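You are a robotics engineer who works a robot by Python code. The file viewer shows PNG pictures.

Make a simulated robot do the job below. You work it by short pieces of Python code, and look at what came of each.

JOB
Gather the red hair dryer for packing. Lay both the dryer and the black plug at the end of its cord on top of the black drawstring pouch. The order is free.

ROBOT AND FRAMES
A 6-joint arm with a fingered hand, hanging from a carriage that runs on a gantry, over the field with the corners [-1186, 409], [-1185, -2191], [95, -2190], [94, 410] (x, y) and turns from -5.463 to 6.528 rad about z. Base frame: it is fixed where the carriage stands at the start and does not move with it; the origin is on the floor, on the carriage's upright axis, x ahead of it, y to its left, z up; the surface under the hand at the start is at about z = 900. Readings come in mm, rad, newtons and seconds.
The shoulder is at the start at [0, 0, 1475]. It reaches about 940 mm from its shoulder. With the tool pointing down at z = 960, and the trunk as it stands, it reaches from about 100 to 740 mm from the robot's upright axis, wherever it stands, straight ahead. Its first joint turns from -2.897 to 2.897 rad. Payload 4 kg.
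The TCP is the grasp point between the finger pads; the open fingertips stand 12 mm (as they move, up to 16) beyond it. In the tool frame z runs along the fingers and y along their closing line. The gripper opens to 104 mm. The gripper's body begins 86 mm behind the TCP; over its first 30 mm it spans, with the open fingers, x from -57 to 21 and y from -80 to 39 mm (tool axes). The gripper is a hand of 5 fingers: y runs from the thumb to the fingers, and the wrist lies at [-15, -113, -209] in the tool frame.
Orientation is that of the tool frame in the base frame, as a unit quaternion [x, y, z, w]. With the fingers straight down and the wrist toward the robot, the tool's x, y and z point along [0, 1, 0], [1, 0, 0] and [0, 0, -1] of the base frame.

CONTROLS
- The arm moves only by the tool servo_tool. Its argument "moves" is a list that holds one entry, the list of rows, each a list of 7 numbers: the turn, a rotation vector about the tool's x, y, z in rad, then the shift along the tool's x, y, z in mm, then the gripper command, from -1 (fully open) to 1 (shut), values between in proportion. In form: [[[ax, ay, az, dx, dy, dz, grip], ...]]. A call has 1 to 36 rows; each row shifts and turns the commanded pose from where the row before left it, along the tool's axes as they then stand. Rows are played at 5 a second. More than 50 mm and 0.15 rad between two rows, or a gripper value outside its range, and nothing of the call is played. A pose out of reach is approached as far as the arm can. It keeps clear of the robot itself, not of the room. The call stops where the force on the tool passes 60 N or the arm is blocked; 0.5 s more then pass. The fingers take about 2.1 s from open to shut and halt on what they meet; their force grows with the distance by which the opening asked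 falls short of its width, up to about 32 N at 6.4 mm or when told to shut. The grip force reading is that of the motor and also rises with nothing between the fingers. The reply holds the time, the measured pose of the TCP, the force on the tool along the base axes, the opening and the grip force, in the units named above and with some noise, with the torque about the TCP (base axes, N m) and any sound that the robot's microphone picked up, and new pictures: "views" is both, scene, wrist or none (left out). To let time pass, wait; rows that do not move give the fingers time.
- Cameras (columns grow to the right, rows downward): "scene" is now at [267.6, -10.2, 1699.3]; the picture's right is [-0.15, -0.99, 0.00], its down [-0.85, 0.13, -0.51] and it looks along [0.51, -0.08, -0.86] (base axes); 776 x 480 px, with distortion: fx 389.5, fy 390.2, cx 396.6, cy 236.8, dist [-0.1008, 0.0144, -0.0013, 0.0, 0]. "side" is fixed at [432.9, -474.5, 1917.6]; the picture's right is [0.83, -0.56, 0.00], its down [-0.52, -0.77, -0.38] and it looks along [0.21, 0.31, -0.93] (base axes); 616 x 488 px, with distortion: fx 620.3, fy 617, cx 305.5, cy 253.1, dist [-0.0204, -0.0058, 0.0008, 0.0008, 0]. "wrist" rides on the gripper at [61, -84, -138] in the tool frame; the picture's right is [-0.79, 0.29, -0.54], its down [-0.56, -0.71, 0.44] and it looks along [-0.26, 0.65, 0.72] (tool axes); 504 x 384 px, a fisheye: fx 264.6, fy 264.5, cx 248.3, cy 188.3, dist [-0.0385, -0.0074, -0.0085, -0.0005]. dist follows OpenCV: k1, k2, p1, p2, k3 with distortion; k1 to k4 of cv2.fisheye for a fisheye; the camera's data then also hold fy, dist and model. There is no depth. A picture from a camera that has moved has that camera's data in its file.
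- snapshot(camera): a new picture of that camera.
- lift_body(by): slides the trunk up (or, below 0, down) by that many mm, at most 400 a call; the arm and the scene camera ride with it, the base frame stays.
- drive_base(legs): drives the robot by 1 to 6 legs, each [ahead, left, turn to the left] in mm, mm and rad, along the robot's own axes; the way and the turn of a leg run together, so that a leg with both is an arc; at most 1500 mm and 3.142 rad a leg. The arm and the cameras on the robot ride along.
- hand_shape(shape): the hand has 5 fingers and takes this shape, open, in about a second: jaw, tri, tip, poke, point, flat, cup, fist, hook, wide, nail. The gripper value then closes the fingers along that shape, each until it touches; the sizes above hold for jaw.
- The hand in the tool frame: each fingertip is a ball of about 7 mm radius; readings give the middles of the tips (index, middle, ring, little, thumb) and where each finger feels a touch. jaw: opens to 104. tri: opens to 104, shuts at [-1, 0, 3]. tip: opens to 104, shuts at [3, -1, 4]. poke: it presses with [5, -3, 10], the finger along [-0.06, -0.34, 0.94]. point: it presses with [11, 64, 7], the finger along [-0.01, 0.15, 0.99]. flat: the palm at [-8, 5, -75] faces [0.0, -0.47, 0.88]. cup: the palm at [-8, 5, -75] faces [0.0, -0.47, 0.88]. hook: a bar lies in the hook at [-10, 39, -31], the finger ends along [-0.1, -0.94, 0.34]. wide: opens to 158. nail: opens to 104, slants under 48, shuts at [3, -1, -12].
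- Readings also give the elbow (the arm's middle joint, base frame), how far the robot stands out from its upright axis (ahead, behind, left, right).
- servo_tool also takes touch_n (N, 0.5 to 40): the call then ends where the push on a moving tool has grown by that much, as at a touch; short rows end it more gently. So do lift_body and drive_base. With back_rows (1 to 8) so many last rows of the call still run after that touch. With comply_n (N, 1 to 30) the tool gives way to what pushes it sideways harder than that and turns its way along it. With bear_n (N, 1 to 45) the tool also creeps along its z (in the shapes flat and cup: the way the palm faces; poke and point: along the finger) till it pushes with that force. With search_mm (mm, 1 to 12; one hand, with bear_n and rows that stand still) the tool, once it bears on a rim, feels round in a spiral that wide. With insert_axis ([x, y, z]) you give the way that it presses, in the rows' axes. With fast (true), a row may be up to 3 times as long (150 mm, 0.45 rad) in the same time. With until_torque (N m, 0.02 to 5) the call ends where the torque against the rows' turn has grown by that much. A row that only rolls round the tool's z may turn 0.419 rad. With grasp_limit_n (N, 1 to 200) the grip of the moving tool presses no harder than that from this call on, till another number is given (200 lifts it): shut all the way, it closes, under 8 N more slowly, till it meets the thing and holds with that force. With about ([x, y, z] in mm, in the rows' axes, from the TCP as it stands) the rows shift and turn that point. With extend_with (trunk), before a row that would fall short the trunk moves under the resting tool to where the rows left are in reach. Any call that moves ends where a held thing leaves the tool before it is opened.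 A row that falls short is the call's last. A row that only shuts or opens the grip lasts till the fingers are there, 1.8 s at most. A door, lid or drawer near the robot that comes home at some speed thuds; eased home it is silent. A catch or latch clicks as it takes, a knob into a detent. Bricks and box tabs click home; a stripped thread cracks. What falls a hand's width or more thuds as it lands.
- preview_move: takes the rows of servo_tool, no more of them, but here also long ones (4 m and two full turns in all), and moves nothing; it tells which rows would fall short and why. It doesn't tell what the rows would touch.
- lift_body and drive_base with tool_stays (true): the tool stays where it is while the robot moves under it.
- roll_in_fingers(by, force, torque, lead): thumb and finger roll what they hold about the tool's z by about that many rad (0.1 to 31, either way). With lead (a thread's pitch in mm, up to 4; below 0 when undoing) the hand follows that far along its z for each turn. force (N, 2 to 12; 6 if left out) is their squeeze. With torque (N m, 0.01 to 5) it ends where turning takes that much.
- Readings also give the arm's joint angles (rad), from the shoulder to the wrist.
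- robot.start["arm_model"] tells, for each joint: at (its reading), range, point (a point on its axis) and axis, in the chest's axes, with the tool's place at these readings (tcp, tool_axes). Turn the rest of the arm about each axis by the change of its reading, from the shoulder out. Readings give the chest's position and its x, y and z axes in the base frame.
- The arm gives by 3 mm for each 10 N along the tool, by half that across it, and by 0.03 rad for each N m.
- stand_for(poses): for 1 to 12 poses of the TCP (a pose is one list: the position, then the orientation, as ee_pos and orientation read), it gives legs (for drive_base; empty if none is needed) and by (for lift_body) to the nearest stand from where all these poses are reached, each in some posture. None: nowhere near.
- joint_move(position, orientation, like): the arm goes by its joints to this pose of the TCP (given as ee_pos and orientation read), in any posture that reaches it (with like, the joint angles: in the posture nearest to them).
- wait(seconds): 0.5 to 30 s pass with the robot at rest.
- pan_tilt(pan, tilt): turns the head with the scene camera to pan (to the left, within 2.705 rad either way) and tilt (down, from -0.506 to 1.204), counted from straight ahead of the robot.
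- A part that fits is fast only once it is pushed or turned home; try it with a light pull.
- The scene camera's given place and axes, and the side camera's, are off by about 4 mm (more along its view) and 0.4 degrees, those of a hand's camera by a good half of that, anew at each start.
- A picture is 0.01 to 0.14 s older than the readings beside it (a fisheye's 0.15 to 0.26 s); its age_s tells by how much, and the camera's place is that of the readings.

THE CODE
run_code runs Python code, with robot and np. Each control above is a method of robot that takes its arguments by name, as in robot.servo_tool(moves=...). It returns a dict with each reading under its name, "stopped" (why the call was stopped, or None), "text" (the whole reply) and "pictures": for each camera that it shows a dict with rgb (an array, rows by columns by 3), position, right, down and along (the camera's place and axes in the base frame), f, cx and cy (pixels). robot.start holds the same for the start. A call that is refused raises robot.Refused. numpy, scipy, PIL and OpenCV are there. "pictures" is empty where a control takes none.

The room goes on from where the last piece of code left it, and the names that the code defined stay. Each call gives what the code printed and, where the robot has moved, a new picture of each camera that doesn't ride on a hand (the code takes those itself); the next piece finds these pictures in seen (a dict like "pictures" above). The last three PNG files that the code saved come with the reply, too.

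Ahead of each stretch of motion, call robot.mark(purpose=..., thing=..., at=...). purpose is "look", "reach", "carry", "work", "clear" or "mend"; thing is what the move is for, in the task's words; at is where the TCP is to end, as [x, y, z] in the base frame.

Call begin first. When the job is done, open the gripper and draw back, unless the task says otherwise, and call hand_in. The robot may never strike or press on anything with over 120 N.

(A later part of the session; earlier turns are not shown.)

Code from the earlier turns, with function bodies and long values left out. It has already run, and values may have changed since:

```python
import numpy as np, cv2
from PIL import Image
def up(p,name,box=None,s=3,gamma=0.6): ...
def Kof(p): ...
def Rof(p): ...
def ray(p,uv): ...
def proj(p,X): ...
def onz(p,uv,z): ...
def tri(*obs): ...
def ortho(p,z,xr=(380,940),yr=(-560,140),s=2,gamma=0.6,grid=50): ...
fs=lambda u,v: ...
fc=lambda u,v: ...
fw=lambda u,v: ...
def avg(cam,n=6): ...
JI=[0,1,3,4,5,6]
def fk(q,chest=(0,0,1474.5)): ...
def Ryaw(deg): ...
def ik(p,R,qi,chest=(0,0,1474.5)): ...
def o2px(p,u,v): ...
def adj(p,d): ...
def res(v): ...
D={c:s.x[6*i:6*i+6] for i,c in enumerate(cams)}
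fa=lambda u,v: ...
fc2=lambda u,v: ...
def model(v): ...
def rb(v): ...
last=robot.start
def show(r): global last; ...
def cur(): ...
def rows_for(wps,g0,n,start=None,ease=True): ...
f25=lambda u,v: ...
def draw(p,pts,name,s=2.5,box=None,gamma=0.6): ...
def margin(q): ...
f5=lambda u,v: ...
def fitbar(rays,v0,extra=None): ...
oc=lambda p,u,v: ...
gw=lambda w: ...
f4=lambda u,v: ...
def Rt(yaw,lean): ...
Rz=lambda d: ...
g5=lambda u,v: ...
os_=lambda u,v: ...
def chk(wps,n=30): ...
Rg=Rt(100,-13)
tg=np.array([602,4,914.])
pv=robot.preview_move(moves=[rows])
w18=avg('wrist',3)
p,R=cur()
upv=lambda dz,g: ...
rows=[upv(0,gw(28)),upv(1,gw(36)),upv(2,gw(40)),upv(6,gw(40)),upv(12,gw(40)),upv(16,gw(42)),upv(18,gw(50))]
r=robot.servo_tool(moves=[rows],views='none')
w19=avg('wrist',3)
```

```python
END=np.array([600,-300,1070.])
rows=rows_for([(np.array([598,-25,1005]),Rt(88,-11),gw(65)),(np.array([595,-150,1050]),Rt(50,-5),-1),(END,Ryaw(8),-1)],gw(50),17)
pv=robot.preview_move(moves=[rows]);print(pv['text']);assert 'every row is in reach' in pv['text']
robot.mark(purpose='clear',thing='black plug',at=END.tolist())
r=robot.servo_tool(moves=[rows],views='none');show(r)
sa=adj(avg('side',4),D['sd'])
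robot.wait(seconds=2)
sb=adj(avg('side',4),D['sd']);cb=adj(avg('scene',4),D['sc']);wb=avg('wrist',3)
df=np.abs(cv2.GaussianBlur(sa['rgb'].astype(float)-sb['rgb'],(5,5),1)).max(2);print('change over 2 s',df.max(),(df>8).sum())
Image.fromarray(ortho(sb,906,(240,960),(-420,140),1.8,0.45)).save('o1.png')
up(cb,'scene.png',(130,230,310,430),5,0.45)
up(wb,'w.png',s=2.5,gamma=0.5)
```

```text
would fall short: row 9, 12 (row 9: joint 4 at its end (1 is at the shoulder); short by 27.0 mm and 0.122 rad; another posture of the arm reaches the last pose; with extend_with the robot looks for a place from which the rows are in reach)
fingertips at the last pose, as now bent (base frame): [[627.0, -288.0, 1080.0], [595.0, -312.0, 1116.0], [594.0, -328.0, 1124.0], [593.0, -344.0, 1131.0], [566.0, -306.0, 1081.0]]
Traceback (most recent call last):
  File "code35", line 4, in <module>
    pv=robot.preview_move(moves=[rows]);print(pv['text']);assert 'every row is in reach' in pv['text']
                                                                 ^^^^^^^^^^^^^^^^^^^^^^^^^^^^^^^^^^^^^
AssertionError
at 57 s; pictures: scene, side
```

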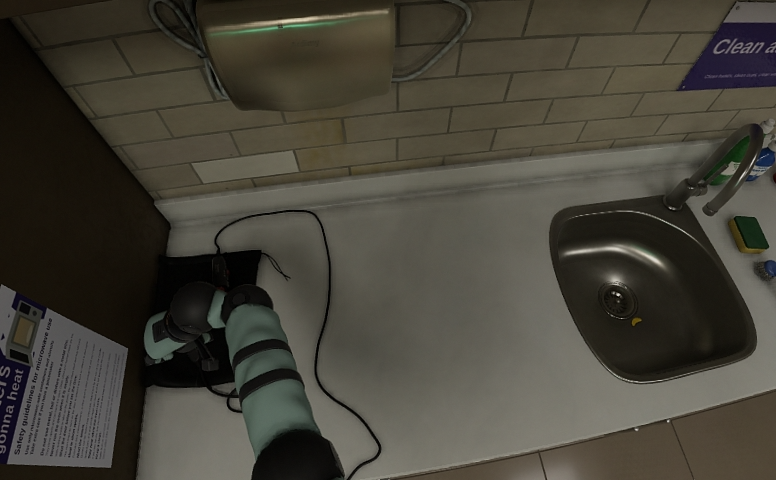

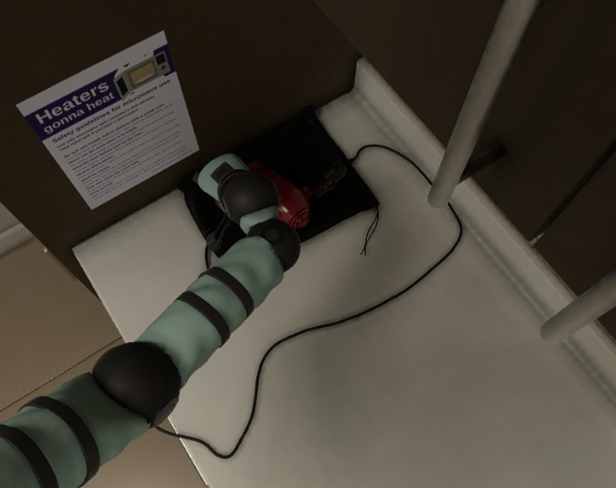

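```python
END=np.array([645,-300,1030.])
wps=[(np.array([602,-25,995]),Rt(86,-11),gw(60)),(np.array([622,-150,1018]),Rt(46,-6),-1),(END,Ryaw(6),-1)]
p,R=cur();ch=np.array(last['chest position']);qc=np.array(last['joint angles'])[JI]
o=chk(wps,17);print(o[:,3],o[:,-1].max())
rows=rows_for(wps,gw(50),17)
pv=robot.preview_move(moves=[rows]);print(pv['text']);assert 'every row is in reach' in pv['text']
robot.mark(purpose='clear',thing='black plug',at=END.tolist())
r=robot.servo_tool(moves=[rows],views='none');show(r)
sa=adj(avg('side',4),D['sd'])
robot.wait(seconds=2)
sb=adj(avg('side',4),D['sd']);cb=adj(avg('scene',4),D['sc']);wb=avg('wrist',3)
df=np.abs(cv2.GaussianBlur(sa['rgb'].astype(float)-sb['rgb'],(5,5),1)).max(2);print('change over 2 s',df.max(),(df>8).sum())
Image.fromarray(ortho(sb,906,(240,960),(-420,140),1.8,0.45)).save('o1.png')
up(cb,'scene.png',(130,230,310,430),5,0.45)
up(wb,'w.png',s=2.5,gamma=0.5)
```

```text
[-1.08 -1.12 -1.16 -1.17 -1.17 -1.17 -1.15 -1.12 -1.09 -1.04 -0.98 -0.91 -0.81 -0.7  -0.56 -0.42 -0.29] 5.2724368702917925e-12
every row is in reach
fingertips at the last pose, as now bent (base frame): [[673.0, -289.0, 1040.0], [639.0, -312.0, 1077.0], [638.0, -328.0, 1085.0], [637.0, -344.0, 1092.0], [611.0, -304.0, 1042.0]]
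{'stopped': None, 'time': 61.1, 'ee_pos': [641.8, -299.5, 1029.7], 'orientation': [0.671, 0.741, 0.003, -0.001], 'contact_force': [-0.2, -0.5, 0.7], 'torque': [-0.01, 0.0, -0.01], 'gripper_width': 104.2, 'gripper_force': 0.1, 'joint angles': [-0.021, 0.298, 0.0, 1.744, -0.298, -1.386, 0.229], 'elbow': [225.7, -356.6, 1127.8], 'robot x, y, heading': [83.0, -355.4, -0.004], 'chest position': [80.8, -357.8, 1474.0]}
['fingertips: [[11.3, 57.5, 2.9], [-10.1, -4.2, -47.5], [-26.3, -7.0, -55.7], [-42.4, -10.5, -61.9], [0.1, -59.8, 2.0]]']
change over 2 s 38.66465266011301 1501
at 63 s; pictures: scene, side, o1.png, scene.png, w.png
```

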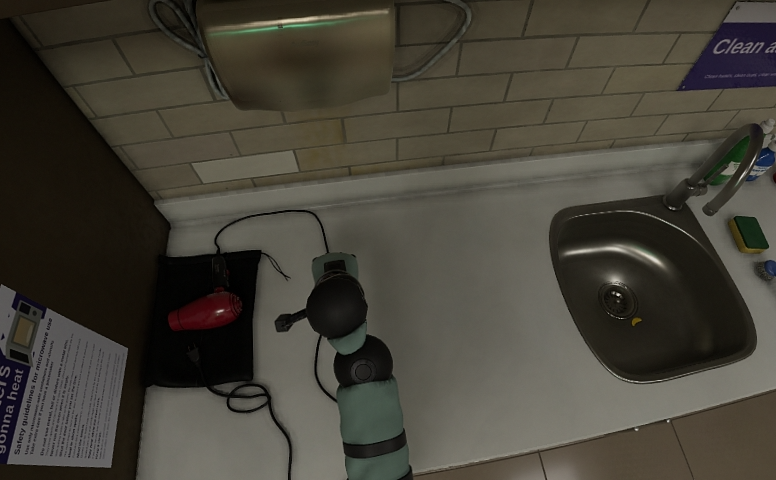

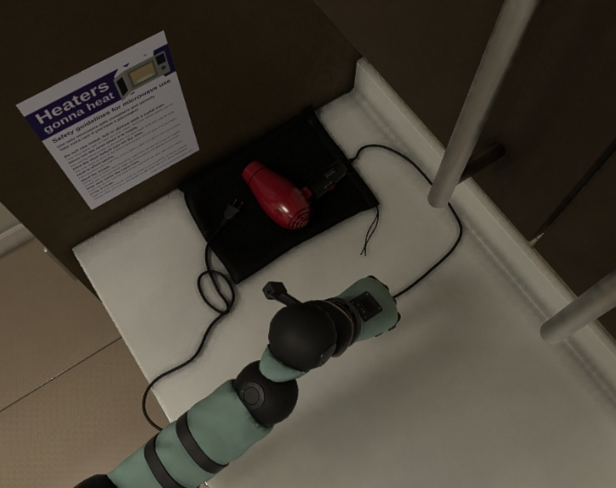

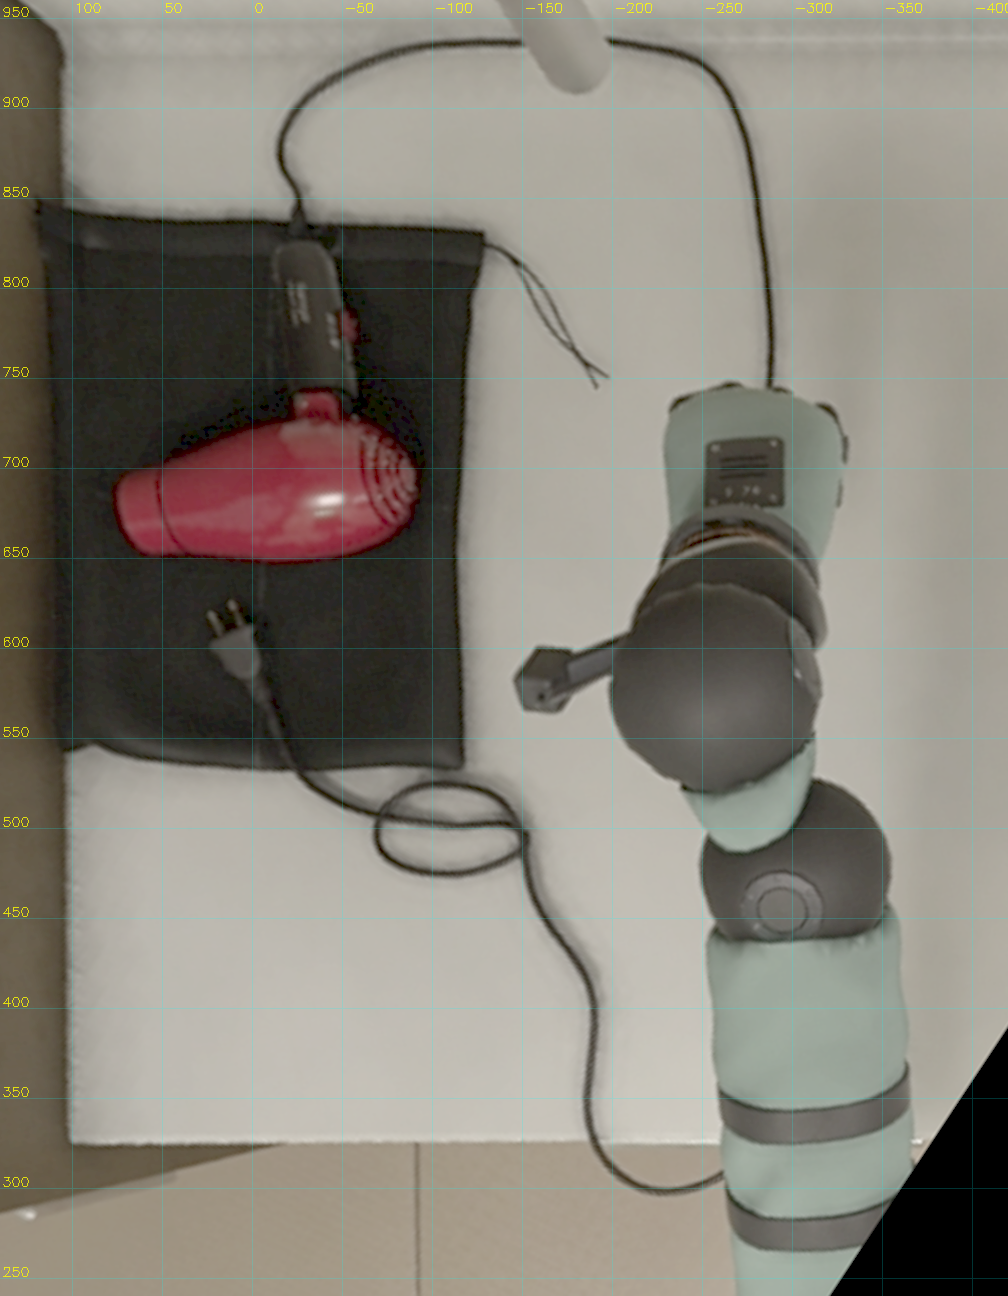

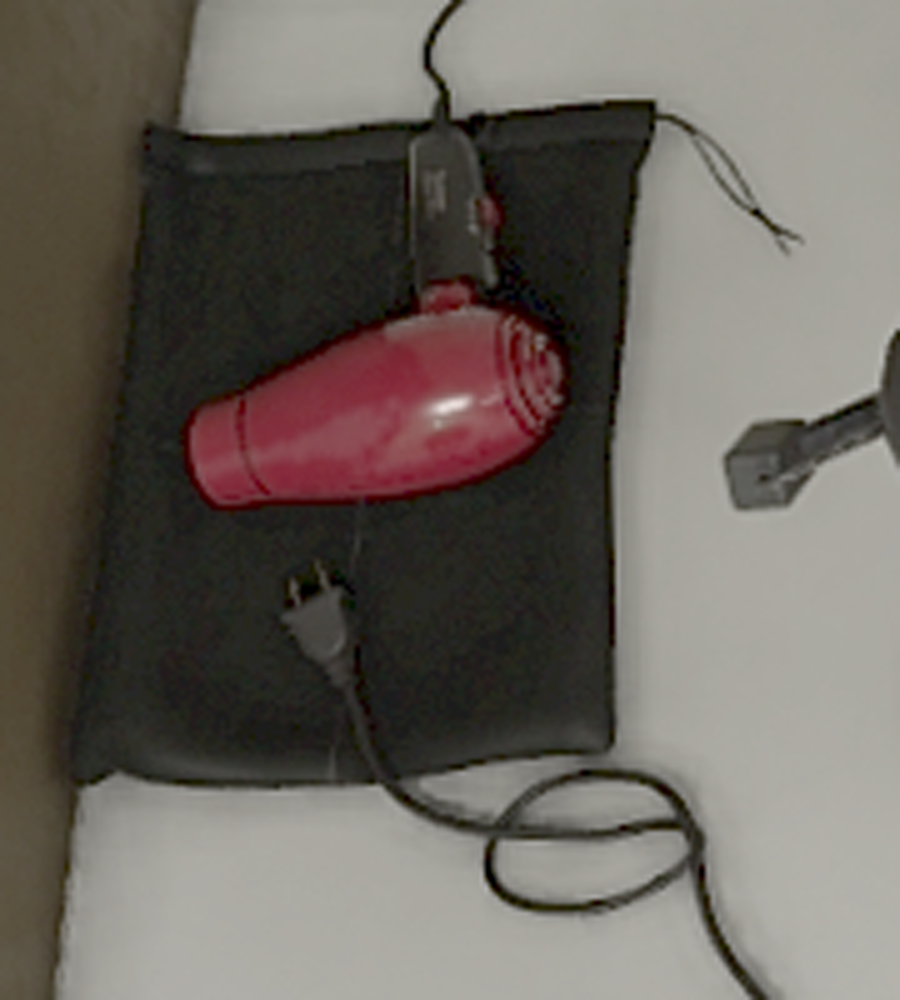

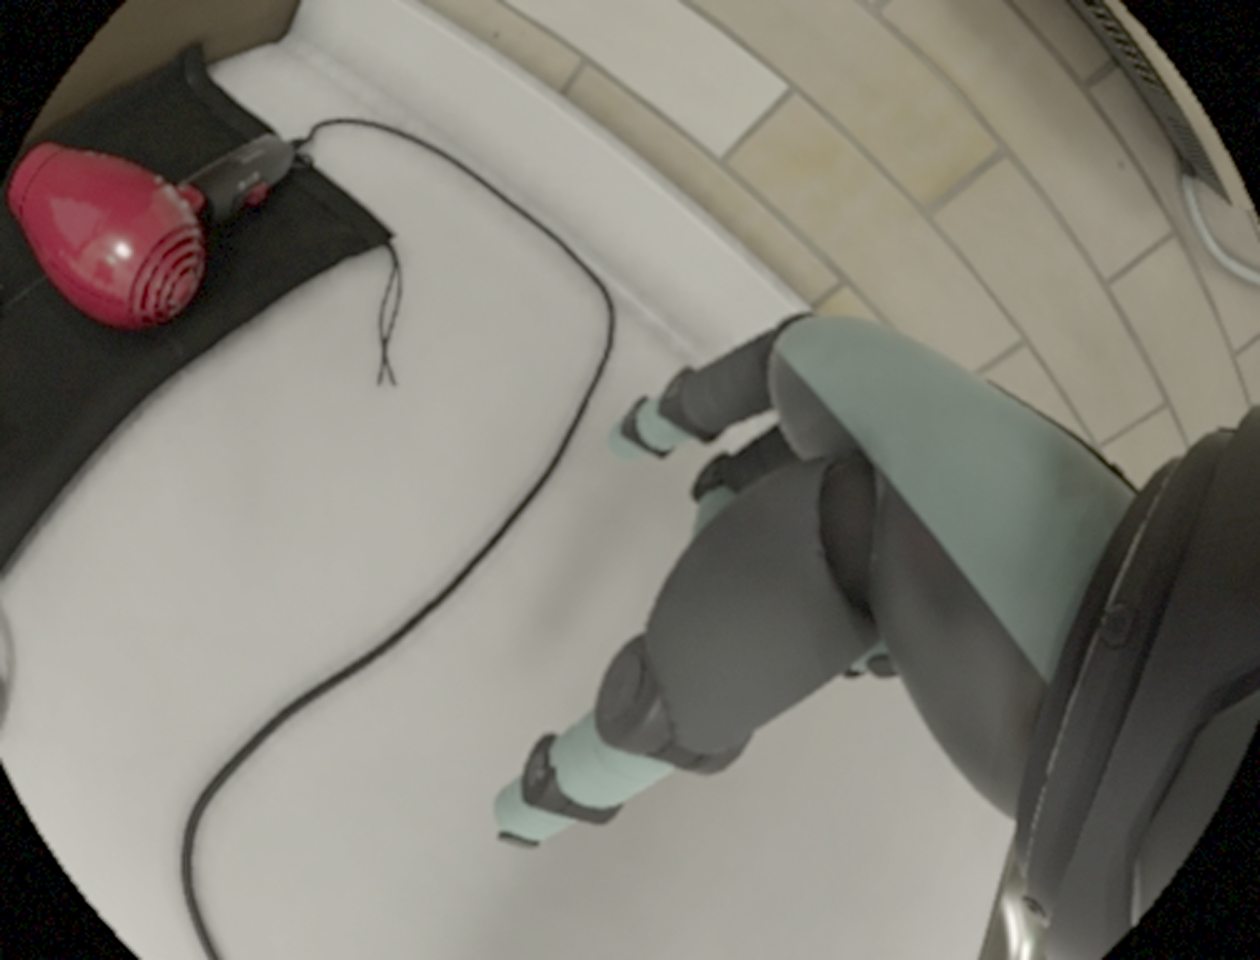

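```python
vis=(255*(sb['rgb']/255.)**0.6).astype(np.uint8);vis[df>8]=(255,0,255)
Image.fromarray(cv2.resize(vis,None,fx=2,fy=2)).save('d.png')
print('plug',tri((sb,proj(sb,[960-655/1.8,140-237/1.8,906])[0]),(cb,(130+318.5/5-.5,230+622.5/5-.5)),(w19,f25(507,612))))
print('plug area change',df[195:225,215:250].max(),'dryer area change',df[155:232,240:350].max())
```

```text
plug (array([594.5,   0.9, 921.2]), [0.9, 2.3, 1.5])
plug area change 0.926222256311216 dryer area change 1.6208706534653903
at 63 s; pictures: d.png
```

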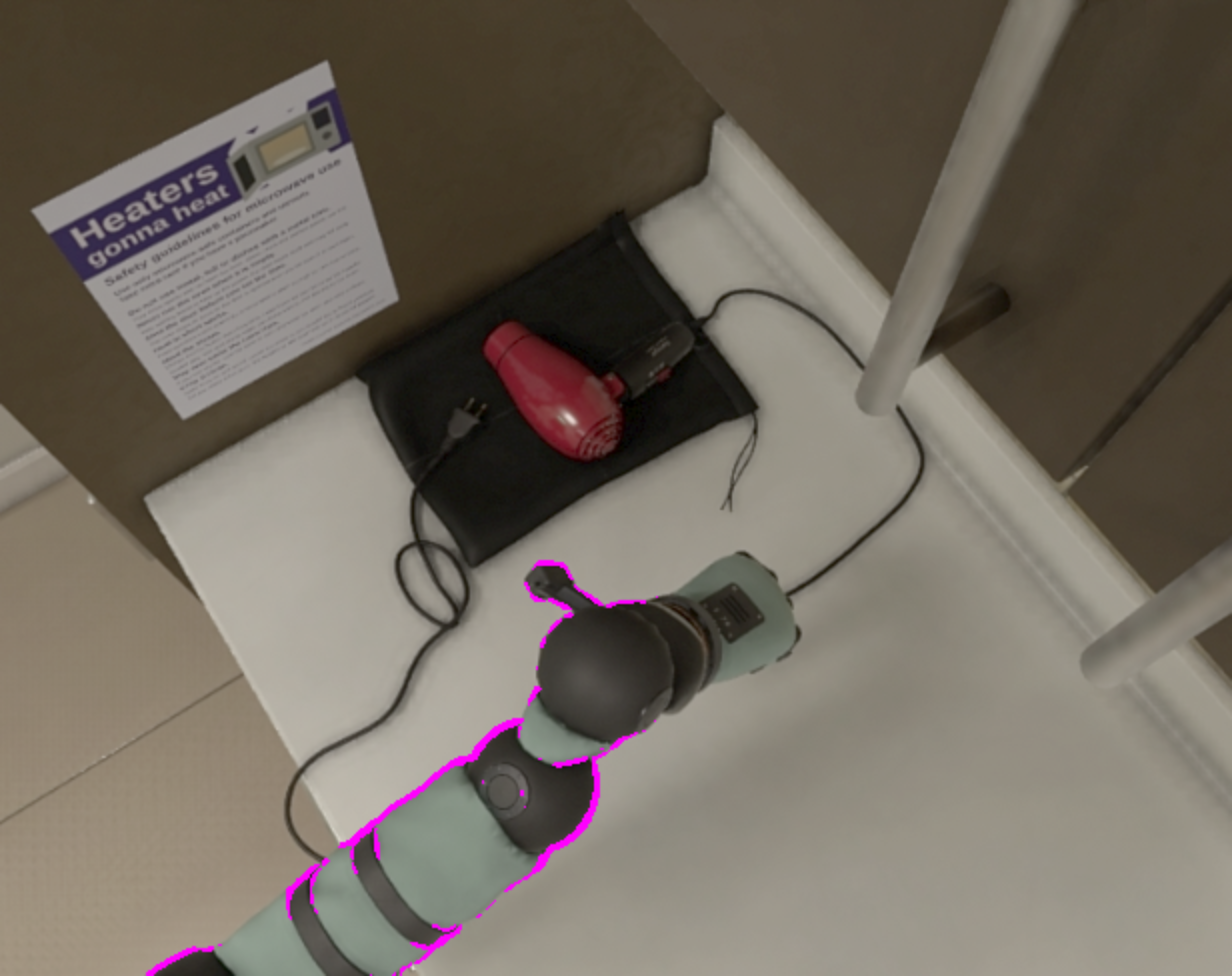

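Request:
hand_in()

```text
Handed in.
```

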